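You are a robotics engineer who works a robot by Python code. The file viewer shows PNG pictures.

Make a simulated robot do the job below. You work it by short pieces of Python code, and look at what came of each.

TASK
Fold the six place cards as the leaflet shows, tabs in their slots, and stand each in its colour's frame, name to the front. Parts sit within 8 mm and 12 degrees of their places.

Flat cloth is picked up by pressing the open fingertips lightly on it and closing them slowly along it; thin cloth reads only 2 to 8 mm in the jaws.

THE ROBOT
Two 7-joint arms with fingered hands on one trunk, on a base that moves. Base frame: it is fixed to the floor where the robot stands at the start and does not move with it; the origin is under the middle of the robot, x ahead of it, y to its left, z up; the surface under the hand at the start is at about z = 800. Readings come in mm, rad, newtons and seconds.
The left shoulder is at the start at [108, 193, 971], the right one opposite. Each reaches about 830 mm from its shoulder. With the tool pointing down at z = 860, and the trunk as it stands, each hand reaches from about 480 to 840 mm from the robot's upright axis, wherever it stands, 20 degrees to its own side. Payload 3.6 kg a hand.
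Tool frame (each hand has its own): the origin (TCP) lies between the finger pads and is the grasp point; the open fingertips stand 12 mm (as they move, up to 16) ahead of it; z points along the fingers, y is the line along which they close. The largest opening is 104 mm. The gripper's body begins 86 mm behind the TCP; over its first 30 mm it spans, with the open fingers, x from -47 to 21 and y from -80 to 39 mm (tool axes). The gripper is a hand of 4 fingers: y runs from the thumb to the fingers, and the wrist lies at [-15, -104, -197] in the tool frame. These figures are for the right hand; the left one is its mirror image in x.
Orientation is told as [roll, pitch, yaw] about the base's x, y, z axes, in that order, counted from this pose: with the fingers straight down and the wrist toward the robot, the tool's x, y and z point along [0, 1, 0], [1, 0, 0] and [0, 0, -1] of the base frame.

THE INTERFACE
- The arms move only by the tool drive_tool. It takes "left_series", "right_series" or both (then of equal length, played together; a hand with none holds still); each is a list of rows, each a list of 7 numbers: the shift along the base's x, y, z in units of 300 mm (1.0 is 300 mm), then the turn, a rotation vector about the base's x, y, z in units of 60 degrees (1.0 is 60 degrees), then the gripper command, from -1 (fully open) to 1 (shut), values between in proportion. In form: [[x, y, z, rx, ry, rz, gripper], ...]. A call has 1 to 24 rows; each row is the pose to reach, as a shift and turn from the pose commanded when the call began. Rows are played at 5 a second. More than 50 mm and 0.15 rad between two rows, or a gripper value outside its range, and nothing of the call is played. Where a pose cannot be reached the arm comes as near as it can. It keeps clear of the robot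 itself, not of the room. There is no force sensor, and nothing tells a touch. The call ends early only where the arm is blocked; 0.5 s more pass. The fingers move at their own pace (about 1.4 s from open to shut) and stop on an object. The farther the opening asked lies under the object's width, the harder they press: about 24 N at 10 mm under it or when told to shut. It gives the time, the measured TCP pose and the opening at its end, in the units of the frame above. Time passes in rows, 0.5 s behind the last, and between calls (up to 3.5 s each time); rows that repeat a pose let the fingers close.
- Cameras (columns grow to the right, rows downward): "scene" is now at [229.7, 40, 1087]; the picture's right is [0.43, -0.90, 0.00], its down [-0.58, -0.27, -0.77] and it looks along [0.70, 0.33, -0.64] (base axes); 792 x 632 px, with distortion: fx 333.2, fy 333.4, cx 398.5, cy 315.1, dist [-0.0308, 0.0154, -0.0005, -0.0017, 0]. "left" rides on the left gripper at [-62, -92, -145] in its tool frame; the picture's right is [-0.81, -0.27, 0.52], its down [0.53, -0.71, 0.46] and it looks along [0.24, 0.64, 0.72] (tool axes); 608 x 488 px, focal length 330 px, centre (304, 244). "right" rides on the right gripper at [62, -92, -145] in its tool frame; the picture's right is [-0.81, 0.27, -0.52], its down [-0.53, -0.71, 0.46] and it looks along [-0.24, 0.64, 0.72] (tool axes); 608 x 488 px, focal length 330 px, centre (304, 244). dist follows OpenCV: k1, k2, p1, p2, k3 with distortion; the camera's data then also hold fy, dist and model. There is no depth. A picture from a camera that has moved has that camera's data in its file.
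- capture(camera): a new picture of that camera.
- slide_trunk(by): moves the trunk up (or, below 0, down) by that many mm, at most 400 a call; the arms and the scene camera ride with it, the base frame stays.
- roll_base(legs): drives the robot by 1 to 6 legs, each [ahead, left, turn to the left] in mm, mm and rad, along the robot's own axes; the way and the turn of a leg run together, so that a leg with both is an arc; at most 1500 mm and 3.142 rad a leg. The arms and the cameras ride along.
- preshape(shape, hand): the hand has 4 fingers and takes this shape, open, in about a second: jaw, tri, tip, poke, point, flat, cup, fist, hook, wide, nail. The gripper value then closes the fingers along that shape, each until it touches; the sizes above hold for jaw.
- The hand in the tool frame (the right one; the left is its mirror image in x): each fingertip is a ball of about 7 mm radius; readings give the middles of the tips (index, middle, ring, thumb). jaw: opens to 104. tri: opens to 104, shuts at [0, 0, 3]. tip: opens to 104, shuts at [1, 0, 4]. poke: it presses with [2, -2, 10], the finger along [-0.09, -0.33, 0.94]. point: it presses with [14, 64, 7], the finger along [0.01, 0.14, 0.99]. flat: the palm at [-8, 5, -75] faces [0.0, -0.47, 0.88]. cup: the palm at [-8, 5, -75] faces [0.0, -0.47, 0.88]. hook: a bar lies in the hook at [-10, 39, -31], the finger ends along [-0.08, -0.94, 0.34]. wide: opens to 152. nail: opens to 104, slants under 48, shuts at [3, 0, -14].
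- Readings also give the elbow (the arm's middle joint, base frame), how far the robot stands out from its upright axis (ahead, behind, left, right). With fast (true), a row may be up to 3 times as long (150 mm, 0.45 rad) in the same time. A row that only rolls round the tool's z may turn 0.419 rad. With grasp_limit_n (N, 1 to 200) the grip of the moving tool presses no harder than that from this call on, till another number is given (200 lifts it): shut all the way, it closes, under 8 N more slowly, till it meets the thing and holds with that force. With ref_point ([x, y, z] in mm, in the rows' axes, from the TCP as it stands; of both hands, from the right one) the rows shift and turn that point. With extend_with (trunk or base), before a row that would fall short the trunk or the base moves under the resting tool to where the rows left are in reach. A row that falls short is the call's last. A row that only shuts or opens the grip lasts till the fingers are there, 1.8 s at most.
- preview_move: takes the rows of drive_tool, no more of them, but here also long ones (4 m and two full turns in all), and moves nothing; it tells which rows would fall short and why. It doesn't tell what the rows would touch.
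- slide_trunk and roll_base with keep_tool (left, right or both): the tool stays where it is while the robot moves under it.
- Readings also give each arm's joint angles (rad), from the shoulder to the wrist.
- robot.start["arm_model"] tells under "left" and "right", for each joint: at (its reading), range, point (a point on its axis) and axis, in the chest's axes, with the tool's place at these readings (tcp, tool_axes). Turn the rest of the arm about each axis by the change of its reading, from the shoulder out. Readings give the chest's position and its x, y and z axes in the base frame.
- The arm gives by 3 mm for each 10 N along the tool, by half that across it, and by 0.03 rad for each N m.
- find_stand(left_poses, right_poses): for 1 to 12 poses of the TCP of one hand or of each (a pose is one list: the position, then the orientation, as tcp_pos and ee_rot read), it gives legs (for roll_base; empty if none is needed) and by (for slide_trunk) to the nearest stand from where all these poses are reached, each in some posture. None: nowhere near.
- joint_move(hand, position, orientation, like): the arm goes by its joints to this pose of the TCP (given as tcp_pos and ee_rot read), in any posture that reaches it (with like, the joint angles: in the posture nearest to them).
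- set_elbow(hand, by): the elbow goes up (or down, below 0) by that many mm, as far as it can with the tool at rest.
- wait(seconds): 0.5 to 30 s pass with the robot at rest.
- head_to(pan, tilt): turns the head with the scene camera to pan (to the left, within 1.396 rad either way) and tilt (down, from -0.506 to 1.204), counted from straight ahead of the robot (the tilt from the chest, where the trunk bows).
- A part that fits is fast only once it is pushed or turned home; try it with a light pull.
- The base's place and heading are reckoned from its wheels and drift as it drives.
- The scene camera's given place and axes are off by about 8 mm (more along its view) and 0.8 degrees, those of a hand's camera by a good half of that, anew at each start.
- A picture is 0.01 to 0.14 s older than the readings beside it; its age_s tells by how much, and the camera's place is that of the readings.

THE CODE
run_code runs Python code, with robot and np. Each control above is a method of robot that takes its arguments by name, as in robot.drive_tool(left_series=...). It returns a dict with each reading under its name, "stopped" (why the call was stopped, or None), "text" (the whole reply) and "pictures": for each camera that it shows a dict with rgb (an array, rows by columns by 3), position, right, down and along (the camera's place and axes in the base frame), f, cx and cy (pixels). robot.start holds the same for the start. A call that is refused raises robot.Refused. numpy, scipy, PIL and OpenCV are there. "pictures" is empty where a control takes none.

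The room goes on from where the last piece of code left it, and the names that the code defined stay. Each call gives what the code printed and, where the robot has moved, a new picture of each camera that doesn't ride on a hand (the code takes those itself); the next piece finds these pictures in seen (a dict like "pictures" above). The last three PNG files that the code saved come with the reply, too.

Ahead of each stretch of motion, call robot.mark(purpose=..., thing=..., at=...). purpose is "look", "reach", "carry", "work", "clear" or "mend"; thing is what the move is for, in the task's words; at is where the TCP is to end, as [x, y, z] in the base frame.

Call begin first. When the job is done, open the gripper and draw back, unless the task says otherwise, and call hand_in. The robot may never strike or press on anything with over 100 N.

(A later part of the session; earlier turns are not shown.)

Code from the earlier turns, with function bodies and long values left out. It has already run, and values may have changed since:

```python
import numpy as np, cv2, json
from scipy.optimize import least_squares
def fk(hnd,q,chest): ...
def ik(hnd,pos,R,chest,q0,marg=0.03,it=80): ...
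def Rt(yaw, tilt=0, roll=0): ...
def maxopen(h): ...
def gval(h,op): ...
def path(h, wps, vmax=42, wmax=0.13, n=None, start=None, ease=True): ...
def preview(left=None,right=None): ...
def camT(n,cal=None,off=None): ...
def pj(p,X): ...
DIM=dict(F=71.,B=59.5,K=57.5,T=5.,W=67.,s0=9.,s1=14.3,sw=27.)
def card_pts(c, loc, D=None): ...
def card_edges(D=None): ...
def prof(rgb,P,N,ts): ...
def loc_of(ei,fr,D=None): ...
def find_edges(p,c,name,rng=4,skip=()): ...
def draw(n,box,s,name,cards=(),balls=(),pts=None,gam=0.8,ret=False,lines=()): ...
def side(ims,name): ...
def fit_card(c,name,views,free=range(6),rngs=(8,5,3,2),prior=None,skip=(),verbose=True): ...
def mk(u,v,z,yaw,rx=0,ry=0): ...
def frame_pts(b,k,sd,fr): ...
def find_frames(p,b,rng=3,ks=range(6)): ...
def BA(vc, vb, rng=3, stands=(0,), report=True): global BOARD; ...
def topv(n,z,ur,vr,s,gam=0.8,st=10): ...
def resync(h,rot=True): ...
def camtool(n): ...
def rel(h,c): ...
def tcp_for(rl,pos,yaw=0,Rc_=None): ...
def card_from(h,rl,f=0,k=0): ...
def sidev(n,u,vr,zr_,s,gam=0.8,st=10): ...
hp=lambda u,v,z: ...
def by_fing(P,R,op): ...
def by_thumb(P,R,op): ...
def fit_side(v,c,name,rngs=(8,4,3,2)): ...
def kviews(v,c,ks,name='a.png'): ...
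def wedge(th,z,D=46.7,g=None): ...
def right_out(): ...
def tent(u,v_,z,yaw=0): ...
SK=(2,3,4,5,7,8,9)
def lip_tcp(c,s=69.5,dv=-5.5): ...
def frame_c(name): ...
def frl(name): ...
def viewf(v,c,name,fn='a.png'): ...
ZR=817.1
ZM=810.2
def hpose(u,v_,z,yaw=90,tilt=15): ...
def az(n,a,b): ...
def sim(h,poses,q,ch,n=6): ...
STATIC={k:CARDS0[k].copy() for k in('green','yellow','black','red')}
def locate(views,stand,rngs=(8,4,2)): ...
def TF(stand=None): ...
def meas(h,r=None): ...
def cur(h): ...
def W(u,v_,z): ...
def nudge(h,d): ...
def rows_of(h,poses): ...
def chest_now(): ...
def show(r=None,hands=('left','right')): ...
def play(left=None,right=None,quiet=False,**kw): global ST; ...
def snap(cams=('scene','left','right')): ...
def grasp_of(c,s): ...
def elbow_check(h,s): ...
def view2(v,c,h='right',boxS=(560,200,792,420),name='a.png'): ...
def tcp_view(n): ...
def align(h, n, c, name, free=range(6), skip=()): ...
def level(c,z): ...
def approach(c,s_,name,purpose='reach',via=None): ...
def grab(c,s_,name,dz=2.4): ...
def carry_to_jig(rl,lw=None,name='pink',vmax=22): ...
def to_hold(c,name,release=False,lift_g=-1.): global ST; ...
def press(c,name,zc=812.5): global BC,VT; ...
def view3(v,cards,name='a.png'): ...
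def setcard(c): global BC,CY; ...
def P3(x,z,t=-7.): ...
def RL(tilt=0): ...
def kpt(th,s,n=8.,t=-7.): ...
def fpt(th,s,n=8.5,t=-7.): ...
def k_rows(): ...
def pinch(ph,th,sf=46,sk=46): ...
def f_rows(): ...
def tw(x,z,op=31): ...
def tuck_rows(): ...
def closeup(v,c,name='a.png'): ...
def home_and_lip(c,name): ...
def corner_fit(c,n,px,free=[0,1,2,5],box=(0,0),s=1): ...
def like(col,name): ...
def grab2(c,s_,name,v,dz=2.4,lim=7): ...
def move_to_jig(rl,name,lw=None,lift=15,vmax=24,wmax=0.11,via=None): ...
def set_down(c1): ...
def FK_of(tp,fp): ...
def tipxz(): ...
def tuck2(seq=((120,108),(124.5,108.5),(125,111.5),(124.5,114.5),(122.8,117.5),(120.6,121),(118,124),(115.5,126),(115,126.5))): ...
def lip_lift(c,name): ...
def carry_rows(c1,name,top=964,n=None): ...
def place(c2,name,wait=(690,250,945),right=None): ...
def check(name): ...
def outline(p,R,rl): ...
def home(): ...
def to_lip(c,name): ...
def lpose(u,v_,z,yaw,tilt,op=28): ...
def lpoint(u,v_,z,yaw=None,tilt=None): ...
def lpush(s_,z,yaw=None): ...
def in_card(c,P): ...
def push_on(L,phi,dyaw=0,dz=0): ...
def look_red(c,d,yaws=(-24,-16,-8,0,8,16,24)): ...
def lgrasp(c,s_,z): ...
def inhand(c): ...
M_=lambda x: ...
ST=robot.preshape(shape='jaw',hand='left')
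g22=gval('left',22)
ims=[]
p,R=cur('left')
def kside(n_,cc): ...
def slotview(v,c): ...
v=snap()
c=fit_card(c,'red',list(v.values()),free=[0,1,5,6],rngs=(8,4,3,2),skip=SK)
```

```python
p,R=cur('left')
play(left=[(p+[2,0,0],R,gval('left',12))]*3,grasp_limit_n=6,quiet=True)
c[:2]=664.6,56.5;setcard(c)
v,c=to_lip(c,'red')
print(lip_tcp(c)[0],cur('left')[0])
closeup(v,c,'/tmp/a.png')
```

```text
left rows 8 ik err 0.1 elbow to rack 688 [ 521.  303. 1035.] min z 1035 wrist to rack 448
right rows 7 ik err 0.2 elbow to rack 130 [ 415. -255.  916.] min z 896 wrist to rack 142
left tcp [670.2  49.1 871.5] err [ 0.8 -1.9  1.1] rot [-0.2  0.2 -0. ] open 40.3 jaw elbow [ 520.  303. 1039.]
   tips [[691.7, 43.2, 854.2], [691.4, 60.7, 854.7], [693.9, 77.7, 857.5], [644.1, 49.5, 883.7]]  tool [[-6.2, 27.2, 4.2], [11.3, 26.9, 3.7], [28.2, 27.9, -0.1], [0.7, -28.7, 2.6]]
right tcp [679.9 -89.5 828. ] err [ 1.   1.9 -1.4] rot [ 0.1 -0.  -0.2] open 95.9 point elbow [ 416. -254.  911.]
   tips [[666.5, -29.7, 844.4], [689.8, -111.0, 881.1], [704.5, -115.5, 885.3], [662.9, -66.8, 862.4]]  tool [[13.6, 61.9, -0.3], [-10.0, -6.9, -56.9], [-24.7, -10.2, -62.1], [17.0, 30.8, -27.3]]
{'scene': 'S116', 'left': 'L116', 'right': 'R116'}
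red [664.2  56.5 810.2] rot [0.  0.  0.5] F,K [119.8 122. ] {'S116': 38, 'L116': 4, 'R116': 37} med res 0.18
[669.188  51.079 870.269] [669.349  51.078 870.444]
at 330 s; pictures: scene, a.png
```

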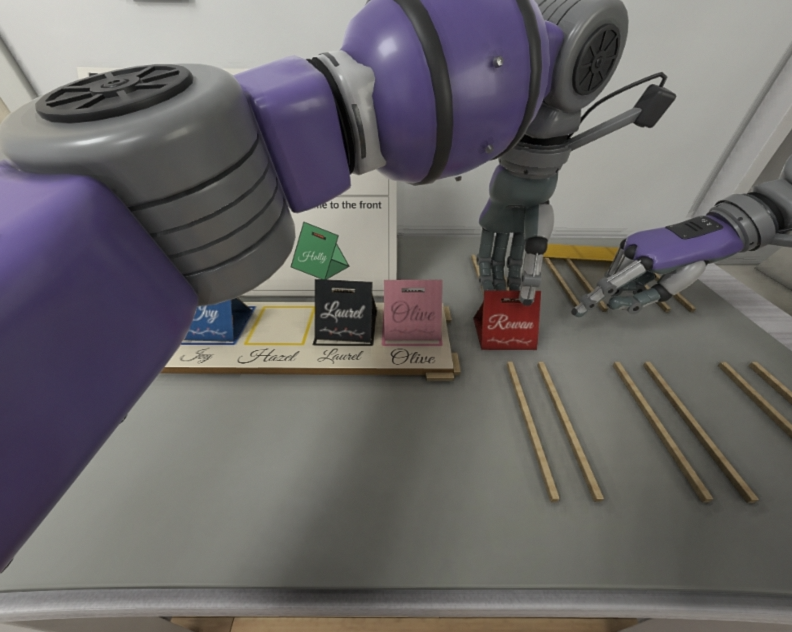

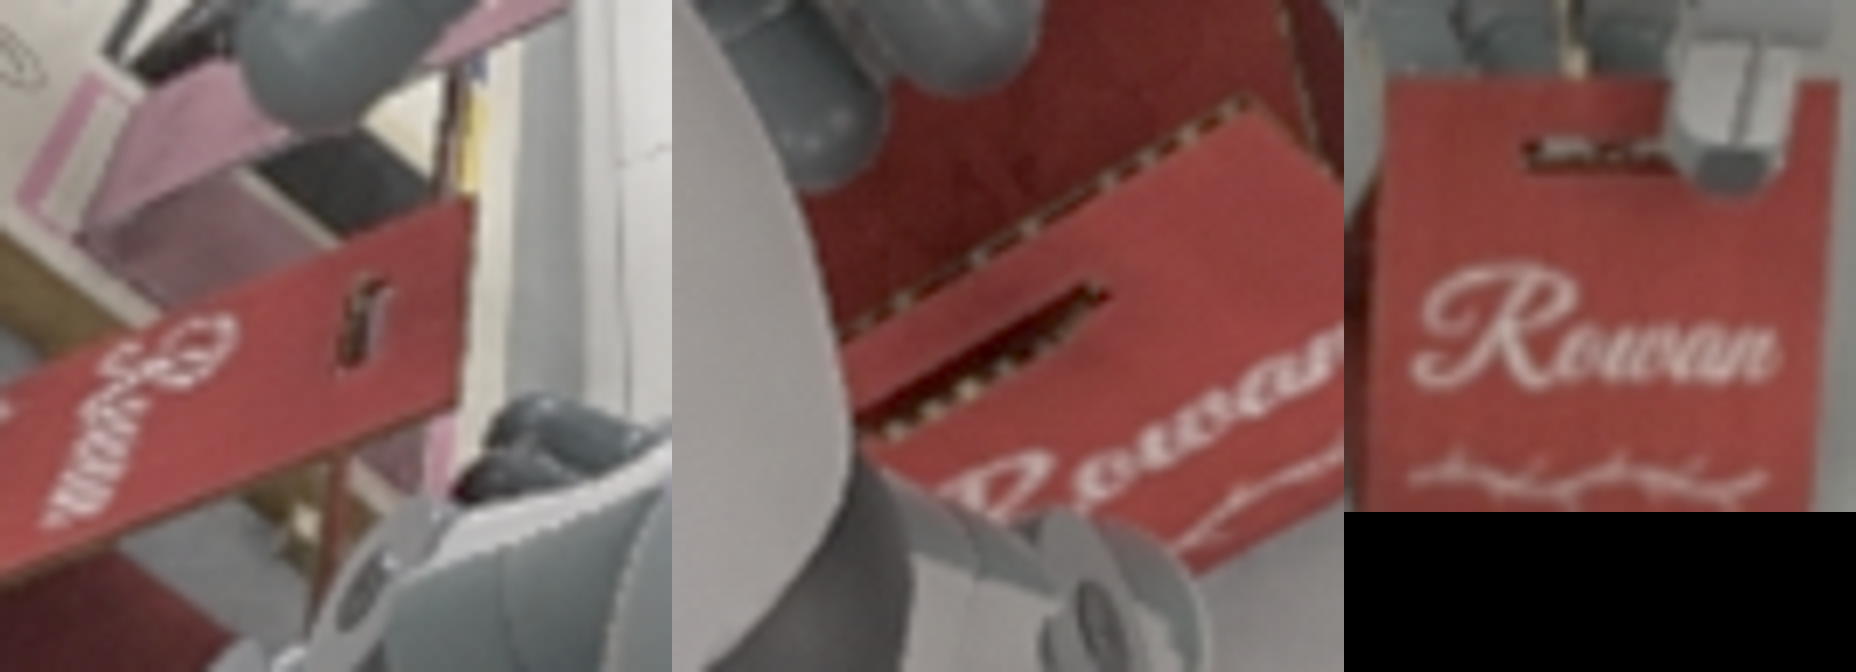

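```python
v,c1=lip_lift(c,'red');view3(v,[c1],'/tmp/a.png')
cy=fit_card(STATIC['yellow'],'yellow',[v['scene'],v['left']],rngs=(5,3,2),prior=[3,3,1,.02,.02,.05,1,1])
print(STATIC['yellow'][:3],card_pts(STATIC['yellow'],[(-102,34),(-102,-34),(88.5,34),(88.5,-34),(48,-22),(48,22)]).round(1))
for yaw in (-8,5,20):
    p_,R_,_=hpose(840,-200,822,yaw,15);q,e=ik('right',p_,R_,chest_now(),np.array(ST['right_joint angles']),marg=0.0,it=200);P_=fk('right',q,chest_now())[2];print(yaw,'%.1f'%e,q.round(2),P_[3].round(),P_[5].round())
    p_,R_,_=hpose(805,-200,822,yaw,15);q,e=ik('right',p_,R_,chest_now(),q,marg=0.0,it=200);P_=fk('right',q,chest_now())[2];print(yaw,'%.1f'%e,q.round(2),P_[3].round(),P_[5].round())
q,e=ik('right',np.array([836,-148,820.]),Rt(-8),chest_now(),q,marg=0.0,it=200);P_=fk('right',q,chest_now())[2];print('pinch %.1f'%e,q.round(2),P_[3].round(),P_[5].round())
```

```text
left tcp [668.8  54.5 908.6] err [-0.6  0.1 -2. ] rot [-0.   0.  -0.2] open 0.1 jaw elbow [ 513.  294. 1067.]
   tips [[669.4, 50.1, 904.0], [670.3, 65.9, 904.5], [667.8, 81.7, 907.4], [659.6, 54.7, 910.7]]  tool [[-4.4, 2.8, 3.7], [11.4, 3.4, 2.8], [27.2, -0.2, 1.5], [0.3, -9.1, 2.8]]
{'scene': 'S117', 'left': 'L117', 'right': 'R117'}
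red [658.4  62.  850. ] rot [2.3 1.8 7.9] F,K [119.8 122. ] {'S117': 35, 'L117': 21, 'R117': 29} med res 0.29
yellow [ 872.3 -156.   812. ] rot [ -3.1   2.5 -98.1] F,K [0. 0.] {'S117': 58, 'L117': 25} med res 0.14
[ 868.682 -154.952  815.428] [[ 916.5  -58.8  810.1]
 [ 849.7  -49.2  817.8]
 [ 889.6 -247.4  812.9]
 [ 822.7 -237.7  820.6]
 [ 840.3 -199.3  818.6]
 [ 883.5 -205.6  813.7]]
-8 0.0 [ 1.79  1.18 -0.96  1.69  0.88 -1.02  0.69] [ 357. -295.  919.] [ 625. -199.  970.]
-8 0.0 [ 1.74  1.3  -0.95  1.84  0.89 -1.01  0.77] [ 326. -309.  929.] [ 590. -199.  970.]
5 0.0 [ 1.81  1.21 -0.96  1.56  1.21 -0.86  0.26] [ 349. -299.  924.] [ 630. -247.  970.]
5 0.0 [ 1.75  1.34 -0.95  1.71  1.21 -0.83  0.33] [ 316. -313.  935.] [ 595. -247.  970.]
20 0.0 [ 1.82  1.15 -0.9   1.3   1.61 -0.9  -0.35] [ 365. -291.  920.] [ 650. -300.  970.]
20 0.0 [ 1.74  1.28 -0.89  1.47  1.64 -0.85 -0.29] [ 328. -308.  929.] [ 615. -300.  970.]
pinch 0.0 [ 2.08  0.79 -1.06  1.21  1.   -1.3   0.49] [ 461. -218.  938.] [ 730. -148. 1017.]
at 334 s; pictures: scene, a.png
```

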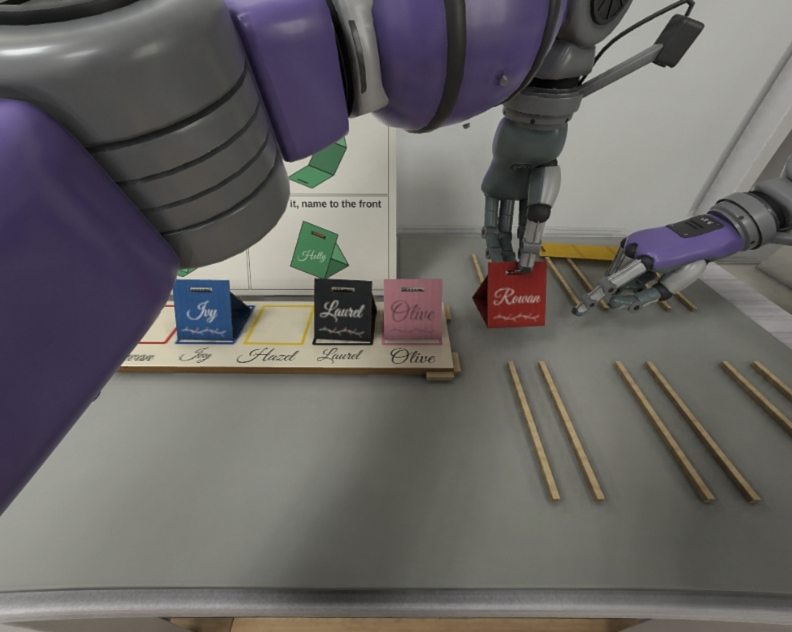

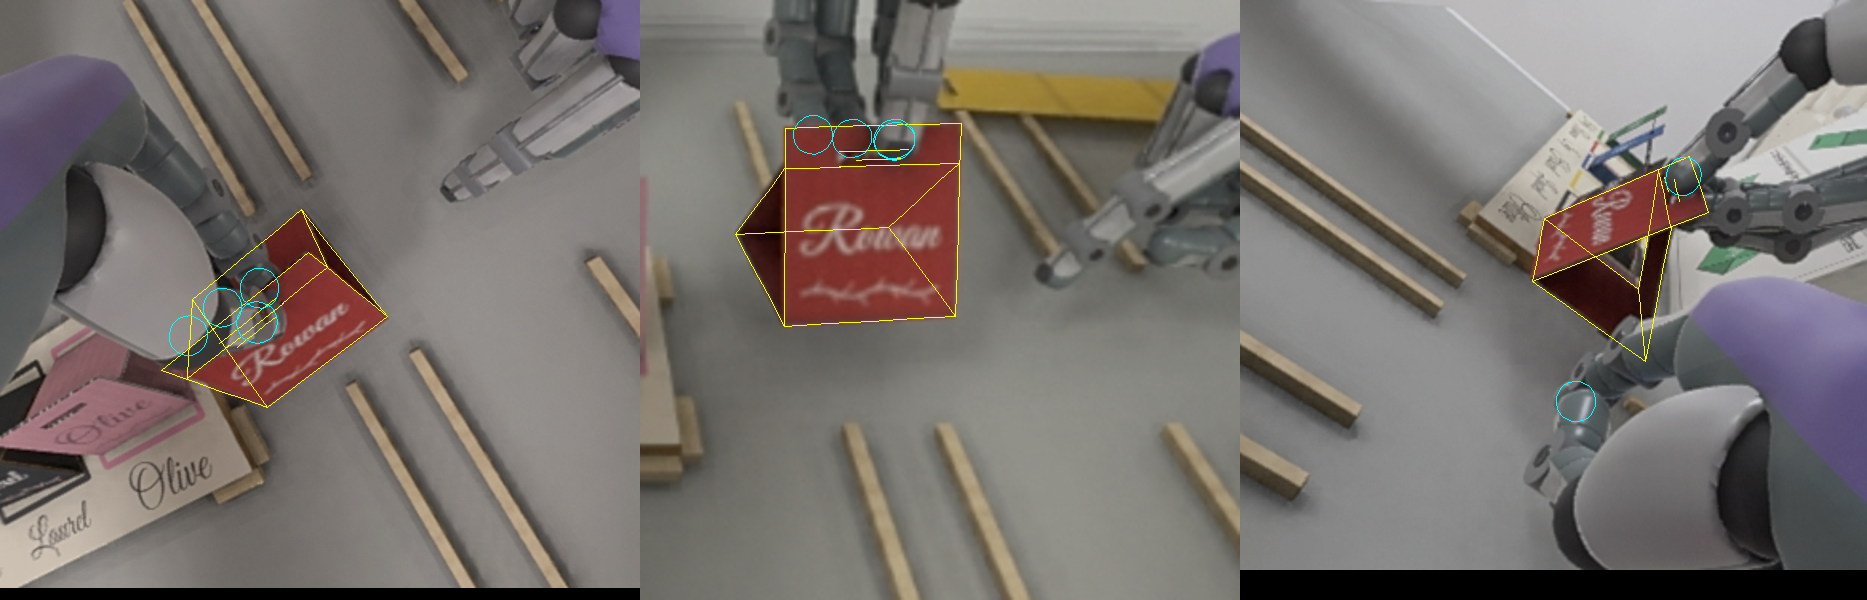

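```python
rl,fc,pt,l=carry_rows(c1,'red',n=22)
for p_,R_,g_ in l: print((p_+R_@rl[0]).round(),end='')
YY=-6;pr,Rr=cur('right')
r_=path('right',[(pr+[12,-8,26],Rt(80,14),-1.),((745,-150,858),Rt(35,14),-1.),hpose(838,-198,850,YY,15),hpose(840,-200,836,YY,15)],n=len(l))
elbow_check('right',r_);elbow_check('left',l);preview(left=l,right=r_)
robot.mark(purpose='carry',thing='red place card',at=W(*pt))
play(left=l+[l[-1]],right=r_)
v=snap();c2=card_from('left',rl,c1[6],c1[7])
c2=fit_card(c2,'red',[v['scene'],v['left']],free=range(6),rngs=(6,3,2),skip=SK)
print(c2[:3]-fc)
viewf(v,c2,'red','/tmp/a.png')
cy=fit_card(STATIC['yellow'],'yellow',[v['right']],rngs=(8,5,3,2))
view2(v,cy,boxS=(500,180,740,360),name='/tmp/b.png')
```

```text
[659.  64. 868.][660.  71. 884.][661.  85. 896.][662. 108. 903.][663. 132. 903.][663. 157. 903.][664. 183. 903.][664. 211. 903.][665. 240. 903.][665. 269. 903.][666. 299. 903.][666. 329. 903.][666. 359. 903.][667. 388. 903.][667. 416. 903.][667. 442. 903.][667. 467. 903.][667. 495. 899.][667. 504. 887.][667. 504. 864.][667. 503. 845.][667. 503. 829.]right rows 22 ik err 0.3 elbow to rack 96 [ 352. -300.  936.] min z 915 wrist to rack 128
left rows 22 ik err 0.3 elbow to rack 680 [ 507.  295. 1076.] min z 1022 wrist to rack 458
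every row is in reach
left fingertips at the last pose, as now bent (base frame): [[599.0, 581.0, 885.0], [600.0, 597.0, 885.0], [597.0, 613.0, 888.0], [589.0, 586.0, 891.0]]
right fingertips at the last pose, as now bent (base frame): [[859.0, -79.0, 835.0], [779.0, -106.0, 873.0], [775.0, -121.0, 877.0], [822.0, -77.0, 853.0]]
left tcp [676.6 494.3 889.2] err [ 1.3 -2.4 -1. ] rot [ 0.4 -0.3  0.1] open 0.1 jaw elbow [ 418.  608. 1020.]
   tips [[677.0, 488.8, 884.1], [679.5, 505.4, 885.1], [680.1, 521.7, 886.7], [667.4, 495.8, 891.0]]  tool [[-5.2, 3.4, 4.2], [11.5, 3.0, 2.6], [27.7, 0.7, 1.5], [0.3, -9.1, 2.8]]
right tcp [ 778.3 -207.   819.2] err [ 0.3  0.6 -1.2] rot [-0.1 -0.  -0.3] open 95.9 point elbow [ 355. -295.  927.]
   tips [[839.1, -200.0, 835.5], [755.9, -214.5, 872.4], [749.8, -228.6, 876.6], [802.7, -192.5, 853.5]]  tool [[13.6, 61.9, -0.3], [-10.0, -6.9, -56.9], [-24.7, -10.2, -62.1], [17.0, 30.8, -27.3]]
{'scene': 'S118', 'left': 'L118', 'right': 'R118'}
red [666.  502.4 830.6] rot [2.3 0.8 2.1] F,K [119.8 122. ] {'S118': 31, 'L118': 25} med res 0.72
[-1.112 -0.214  9.594]
yellow [ 878.9 -150.7  810.8] rot [ -5.9   3.8 -99.5] F,K [0. 0.] {'R118': 90} med res 0.10
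at 339 s; pictures: scene, a.png, b.png
```

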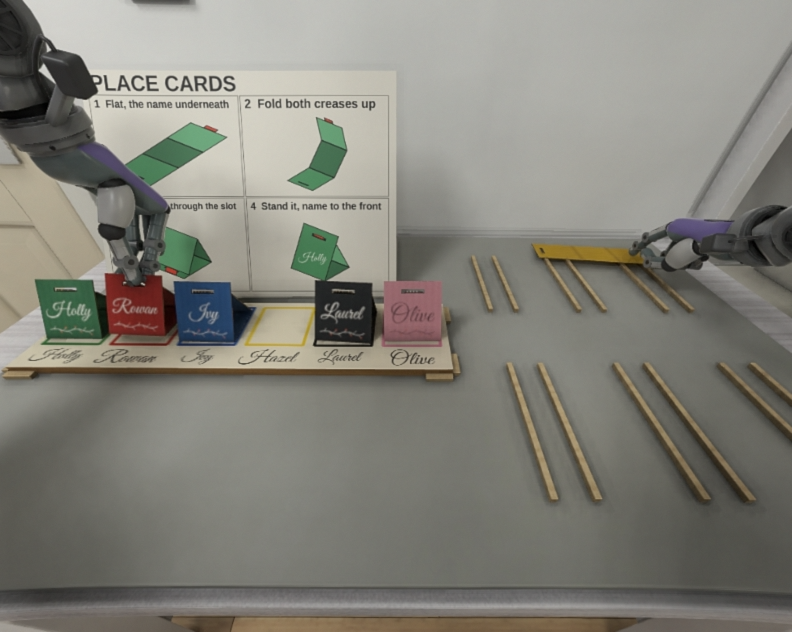

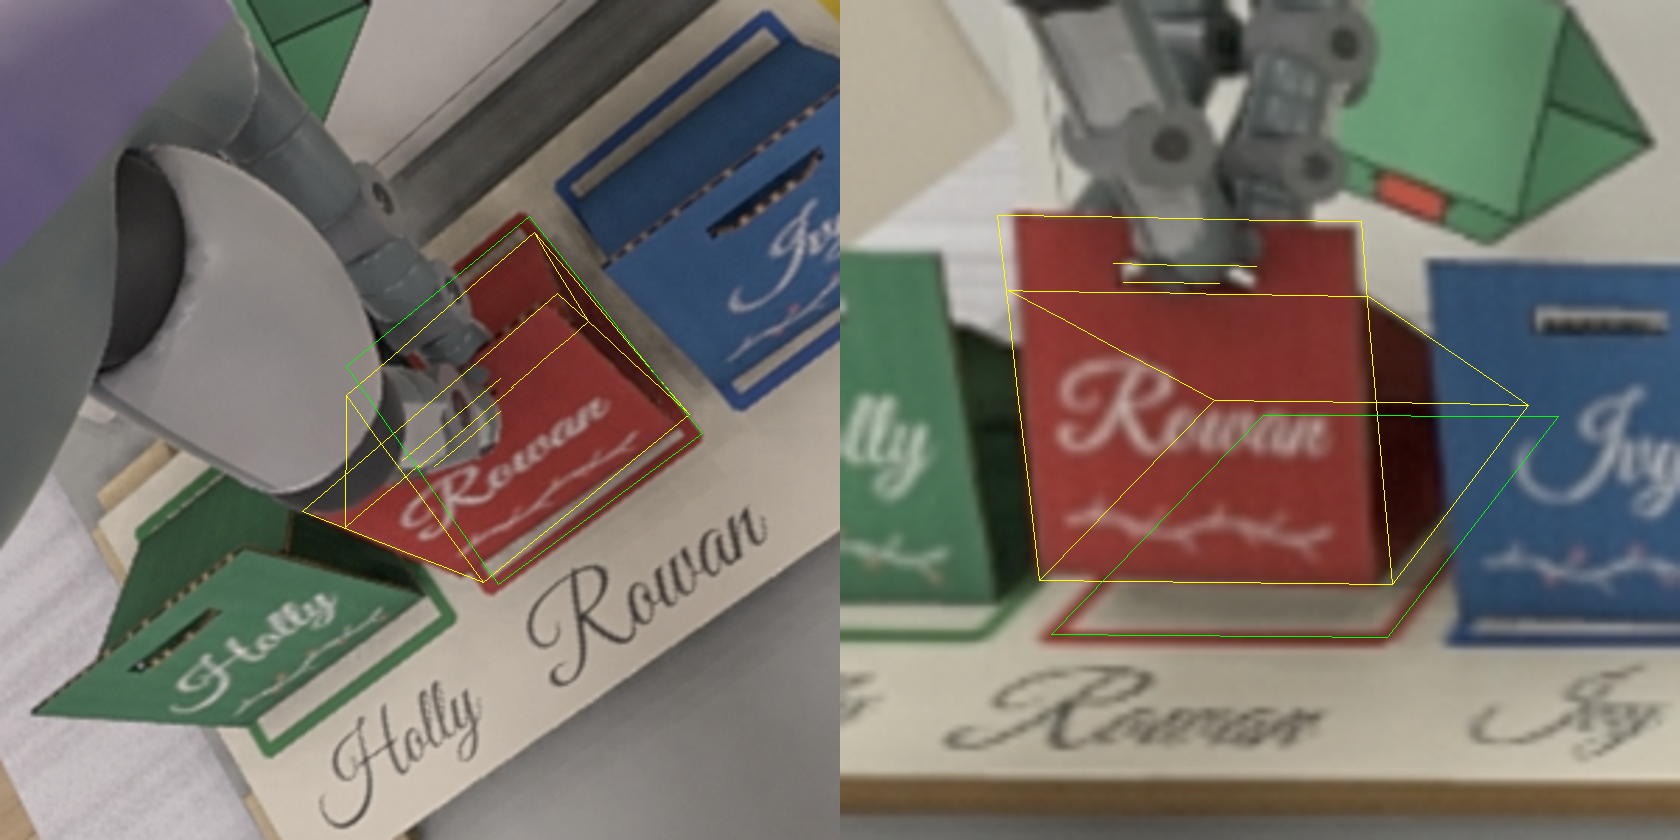

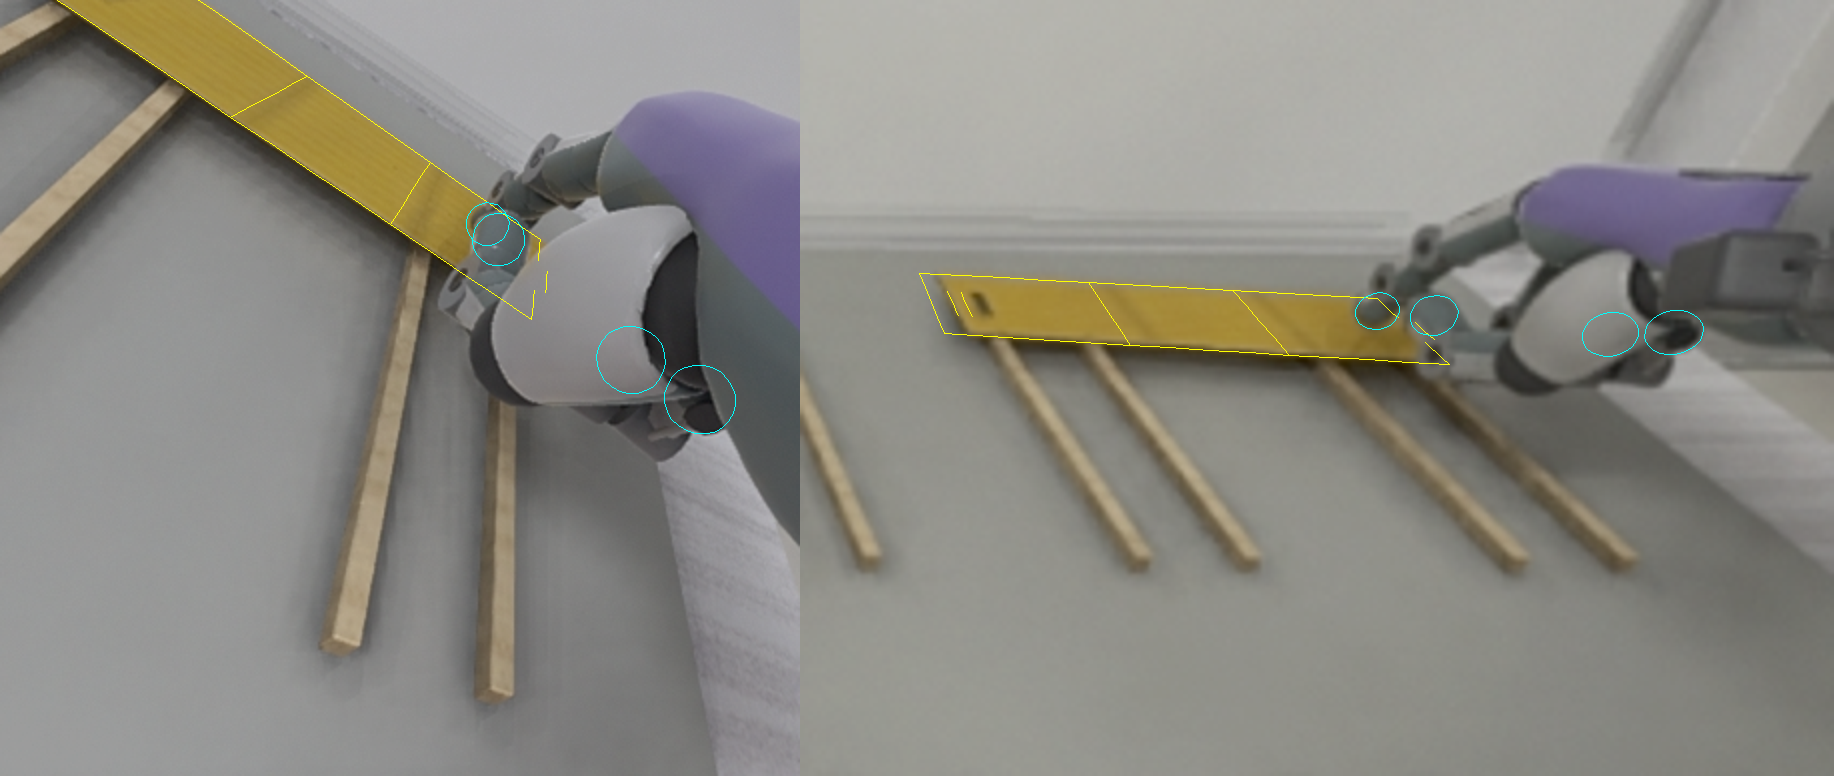

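```python
c0=card_from('left',rl,c1[6],c1[7]);print(c0[:3].round(1))
c3=fit_card(c0,'red',[v['scene'],v['left']],free=range(6),rngs=(3,2,1.5),skip=SK)
c4=fit_card(c0,'red',[v['scene'],v['left']],free=[0,1,2,5],rngs=(3,2,1.5),skip=SK)
c5=fit_card(c0,'red',[v['scene']],free=[0,1,5],rngs=(3,2,1.5),skip=SK)
viewf(v,c3,'red','/tmp/a.png')
cy=fit_card(STATIC['yellow'],'yellow',[v['right'],v['scene']],rngs=(5,3,2),prior=[3,3,1,.02,.02,.05,1,1])
print(card_pts(cy,[(-102,34),(-102,-34),(88.5,34),(88.5,-34)]).round(1),in_card(cy,[[840,-200,818]]))
view2(v,cy,boxS=(500,180,740,360),name='/tmp/b.png')
```

```text
[667.1 503.1 829. ]
red [665.9 502.7 830.5] rot [2.1 1.1 2.3] F,K [119.8 122. ] {'S118': 26, 'L118': 22} med res 0.67
red [662.6 498.6 833.3] rot [ 0.  -0.  -2.1] F,K [119.8 122. ] {'S118': 23, 'L118': 21} med res 0.44
red [669.4 505.7 829. ] rot [ 0.  -0.  -5.9] F,K [119.8 122. ] {'S118': 27} med res 0.34
yellow [ 870.4 -155.2  815.4] rot [ -6.    5.3 -98. ] F,K [0. 0.] {'R118': 80, 'S118': 72} med res 0.12
[[ 918.2  -59.1  809.6]
 [ 851.4  -49.4  817.8]
 [ 891.3 -247.7  812.7]
 [ 824.5 -238.   821. ]] [[ 48.645 -23.816  -1.078]]
at 339 s; pictures: a.png, b.png
```

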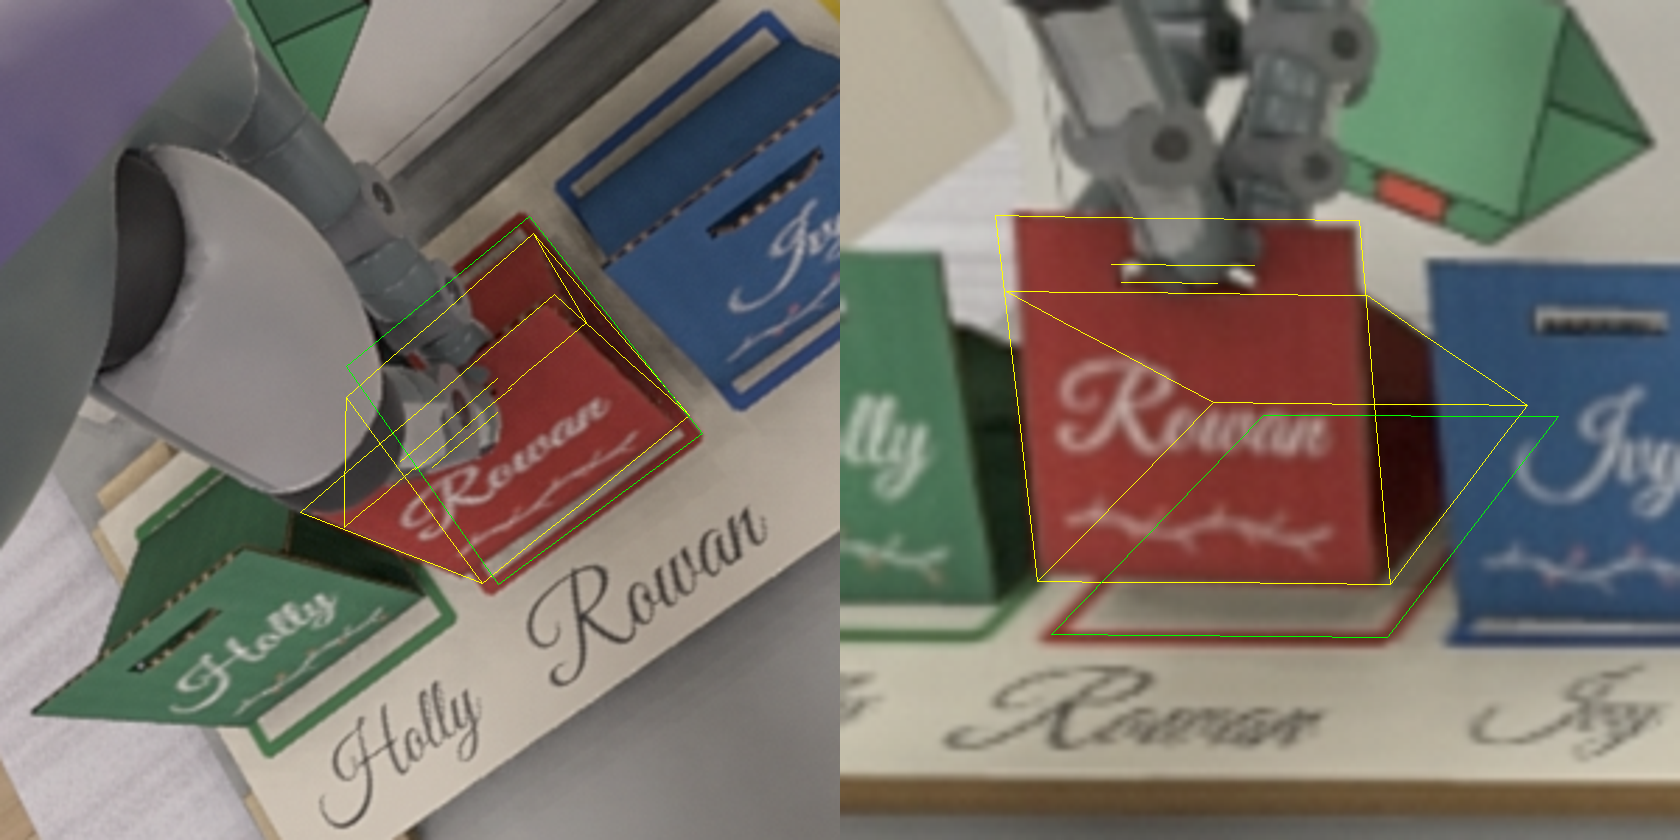

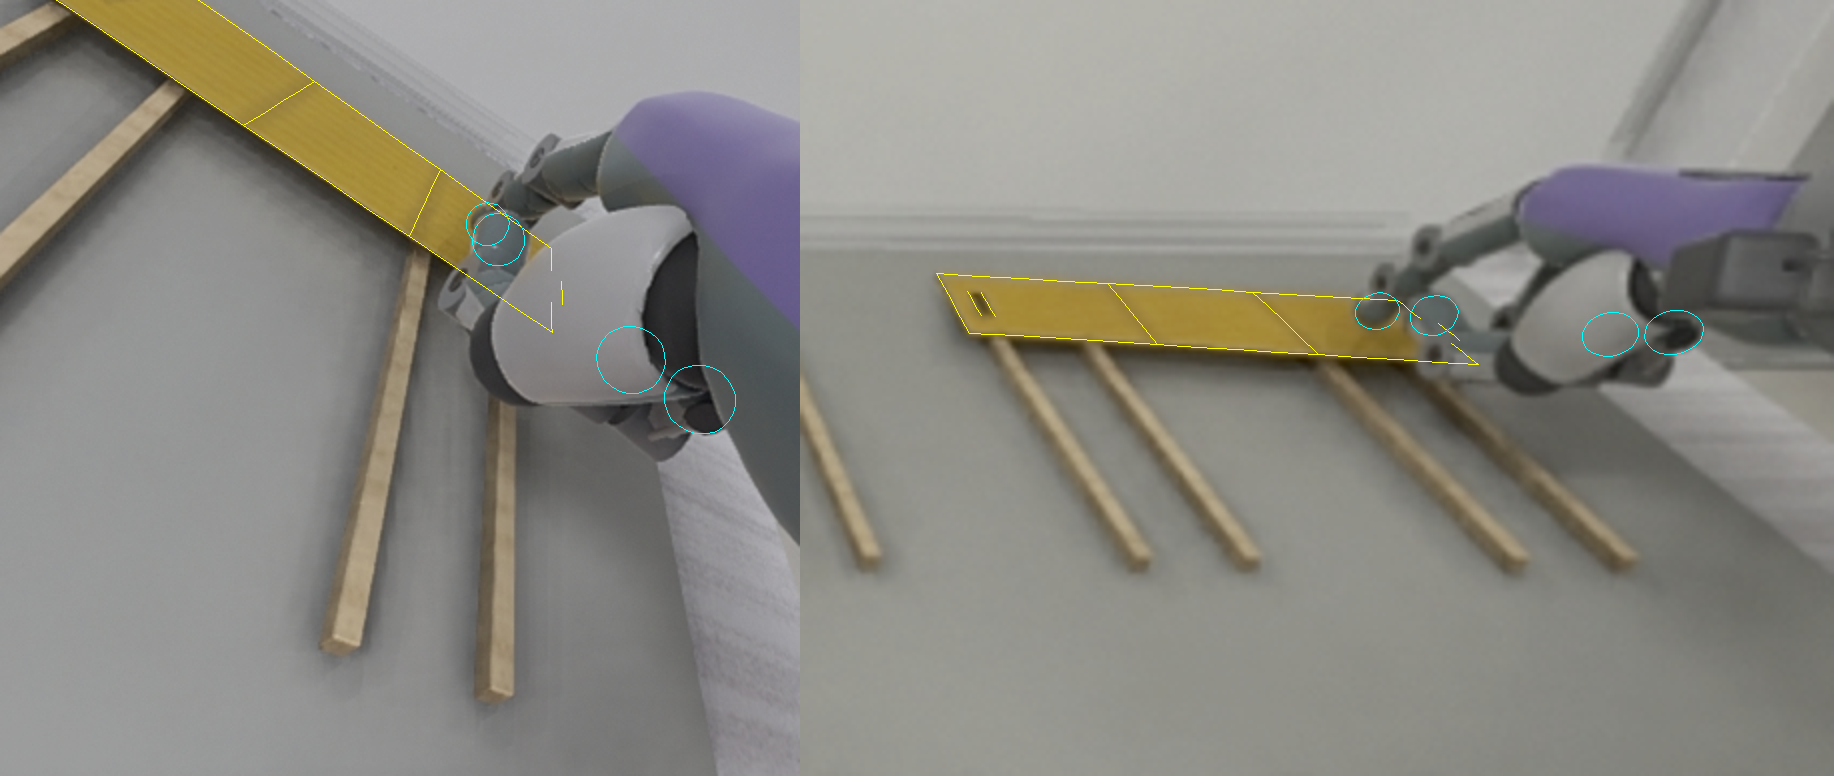

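```python
q_=pj(camT(v['scene']),frame_c('red')+[0,0,25])[0].astype(int);print(q_)
side([draw(v['left'],(240,240,420,400),5.2,None,[],[],gam=0.6,ret=True),draw(v['scene'],(95,260,185,350),9.2,None,[],[],gam=0.6,ret=True)],'/tmp/a.png')
```

```text
[146 308]
at 339 s; pictures: a.png
```

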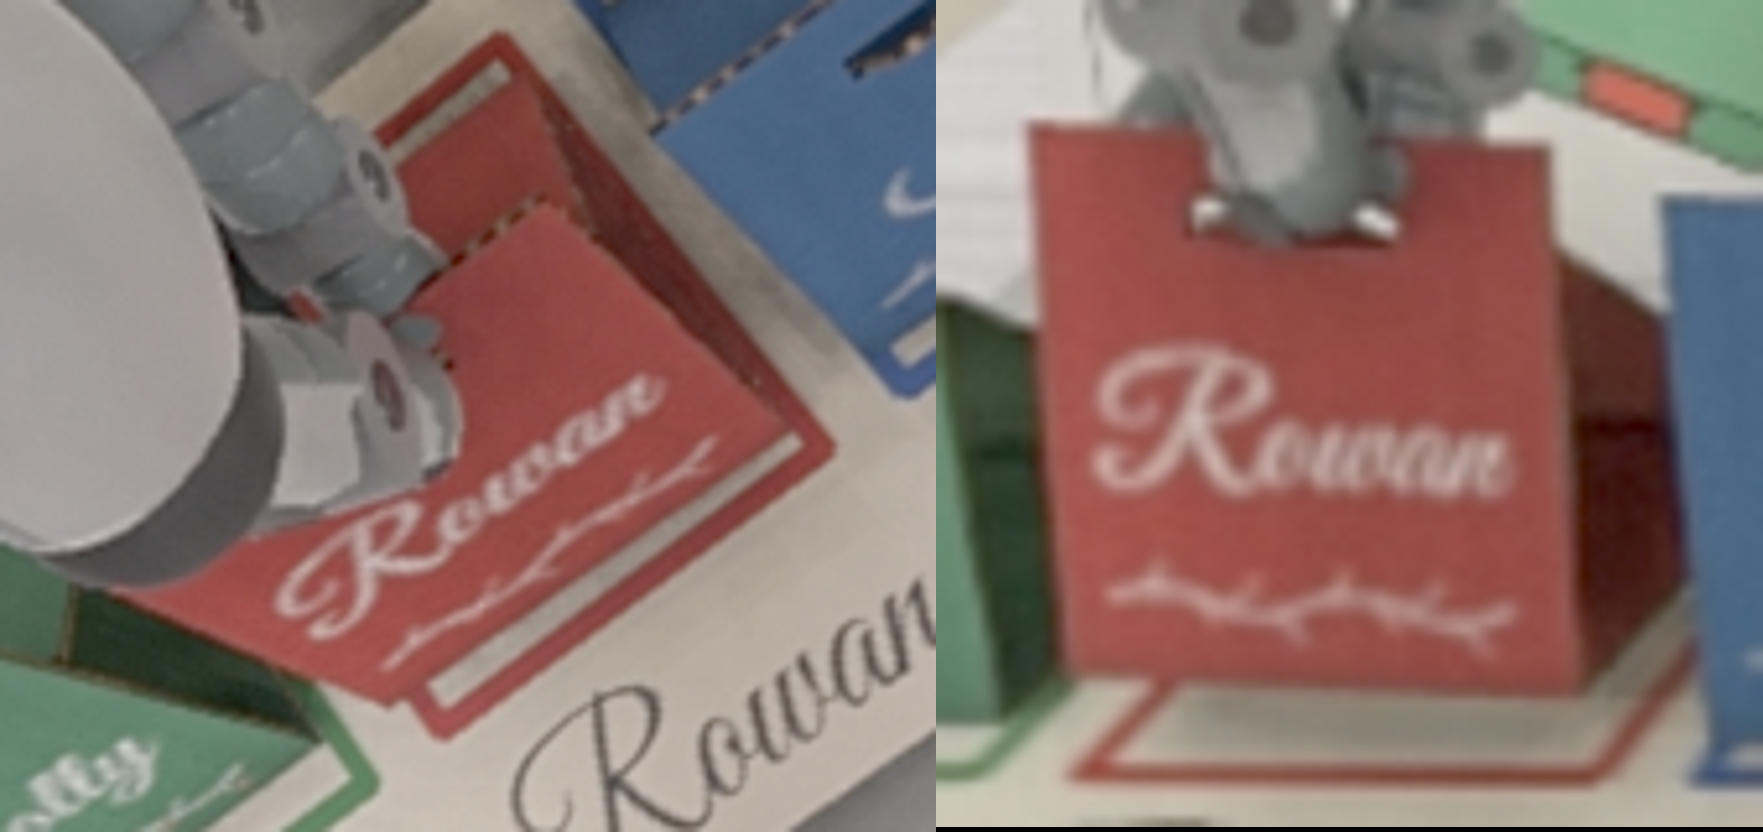

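```python
a_=-30-DIM['F'];w_=DIM['W']/2
obs=[(v['scene'],(a_,w_,-1),(1030-936,122),(95,260),9.2),(v['scene'],(a_,-w_,-1),(1550-936,148),(95,260),9.2),(v['scene'],(-30.1,w_,-1),(1063-936,674),(95,260),9.2),(v['scene'],(-30.1,-w_,-1),(1583-936,697),(95,260),9.2),
     (v['left'],(a_,-w_,-1),(552,205),(240,240),5.2),(v['left'],(-30.1,w_,-1),(390,706),(240,240),5.2),(v['left'],(-30.1,-w_,-1),(793,428),(240,240),5.2),(v['left'],(30,-w_,0),(535,82),(240,240),5.2)]
def f(x):
    d=c0.copy();d[:6]=x;return np.concatenate([pj(camT(n_),card_pts(d,[l_]))[0]-(np.array(q_)/s_+np.array(b_)-.5) for n_,l_,q_,b_,s_ in obs])
r=least_squares(f,c0[:6],x_scale=[1,1,1,.02,.02,.02]);c2=c0.copy();c2[:6]=r.x;print(c2[:3].round(1),np.degrees(c2[3:6]).round(1),r.fun.round(1),c2[:3]-fc)
```

```text
[668.1 504.5 827.9] [ 1.4  1.9 -2.4] [-0.7  0.4 -0.6  0.2 -0.   0.5 -1.2  1.   0.2 -1.1  0.2 -0.   0.1  1.1 -0.6 -2. ] [1.013 1.848 6.87 ]
at 339 s; pictures: none, as the robot has not moved
```

```python
c2[:3]=667.8,503.6,828.5;c2[3:6]=np.radians([1.2,1.5,-2.])
robot.mark(purpose='carry',thing='red place card',at=W(*pt))
place(c2,'red')
v,cp=check('red');viewf(v,cp,'red','/tmp/a.png')
zy=821.3
robot.mark(purpose='work',thing='yellow place card',at=W(*hpose(806,-200,zy,YY,15)[0]))
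s=[hpose(843,-200,z,YY,15) for z in (831,827,824,zy)]+[hpose(843-d,-200,zy,YY,15) for d in (2,7,14,22,30,36,38)]
elbow_check('right',s);play(right=s)
v=snap(('scene','right'));c1=mk(834,-155,ZR,-98)
c1=fit_card(c1,'yellow',[v['right'],v['scene']],free=[0,1,5],rngs=(16,10,6,3,2))
view2(v,c1,boxS=(500,180,740,360),name='/tmp/b.png')
```

```text
left rows 15 ik err 0.2 elbow to rack 909 [ 479.  524. 1067.] min z 1017 wrist to rack 650
left tcp [690.  250.1 943.1] err [ 0.   0.1 -1.9] rot [-0.   0.2  0.1] open 54.7 jaw elbow [ 476.  522. 1067.]
   tips [[725.3, 244.6, 940.2], [725.4, 261.2, 938.7], [724.0, 278.5, 943.0], [654.1, 249.6, 940.9]]  tool [[-5.5, 35.3, 2.8], [11.1, 35.4, 4.3], [28.4, 34.0, 0.0], [-0.4, -35.9, 2.3]]
{'scene': 'S119', 'left': 'L119', 'right': 'R119'}
red [664.  501.1 822. ] rot [ 0.   0.  -6.9] F,K [121.7 122. ] {'S119': 38, 'L119': 2} med res 0.19
off centre [-3.1 -1.5  1. ]
right rows 11 ik err 0.2 elbow to rack 97 [ 358. -295.  926.] min z 923 wrist to rack 178
right tcp [ 742.1 -207.5  805.4] err [-0.8  0.1 -0.3] rot [-0.  -0.4 -0.2] open 0.0 point elbow [ 321. -313.  933.]
   tips [[804.1, -199.7, 821.7], [719.4, -215.1, 858.4], [713.3, -229.2, 862.6], [766.3, -193.0, 839.9]]  tool [[14.4, 62.9, 0.4], [-10.0, -6.9, -56.9], [-24.7, -10.2, -62.1], [17.0, 30.8, -27.3]]
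{'scene': 'S120', 'right': 'R120'}
yellow [ 830.  -158.4  817.1] rot [   0.     0.  -100.1] F,K [0. 0.] {'R120': 93, 'S120': 101} med res 0.81
at 347 s; pictures: scene, a.png, b.png
```

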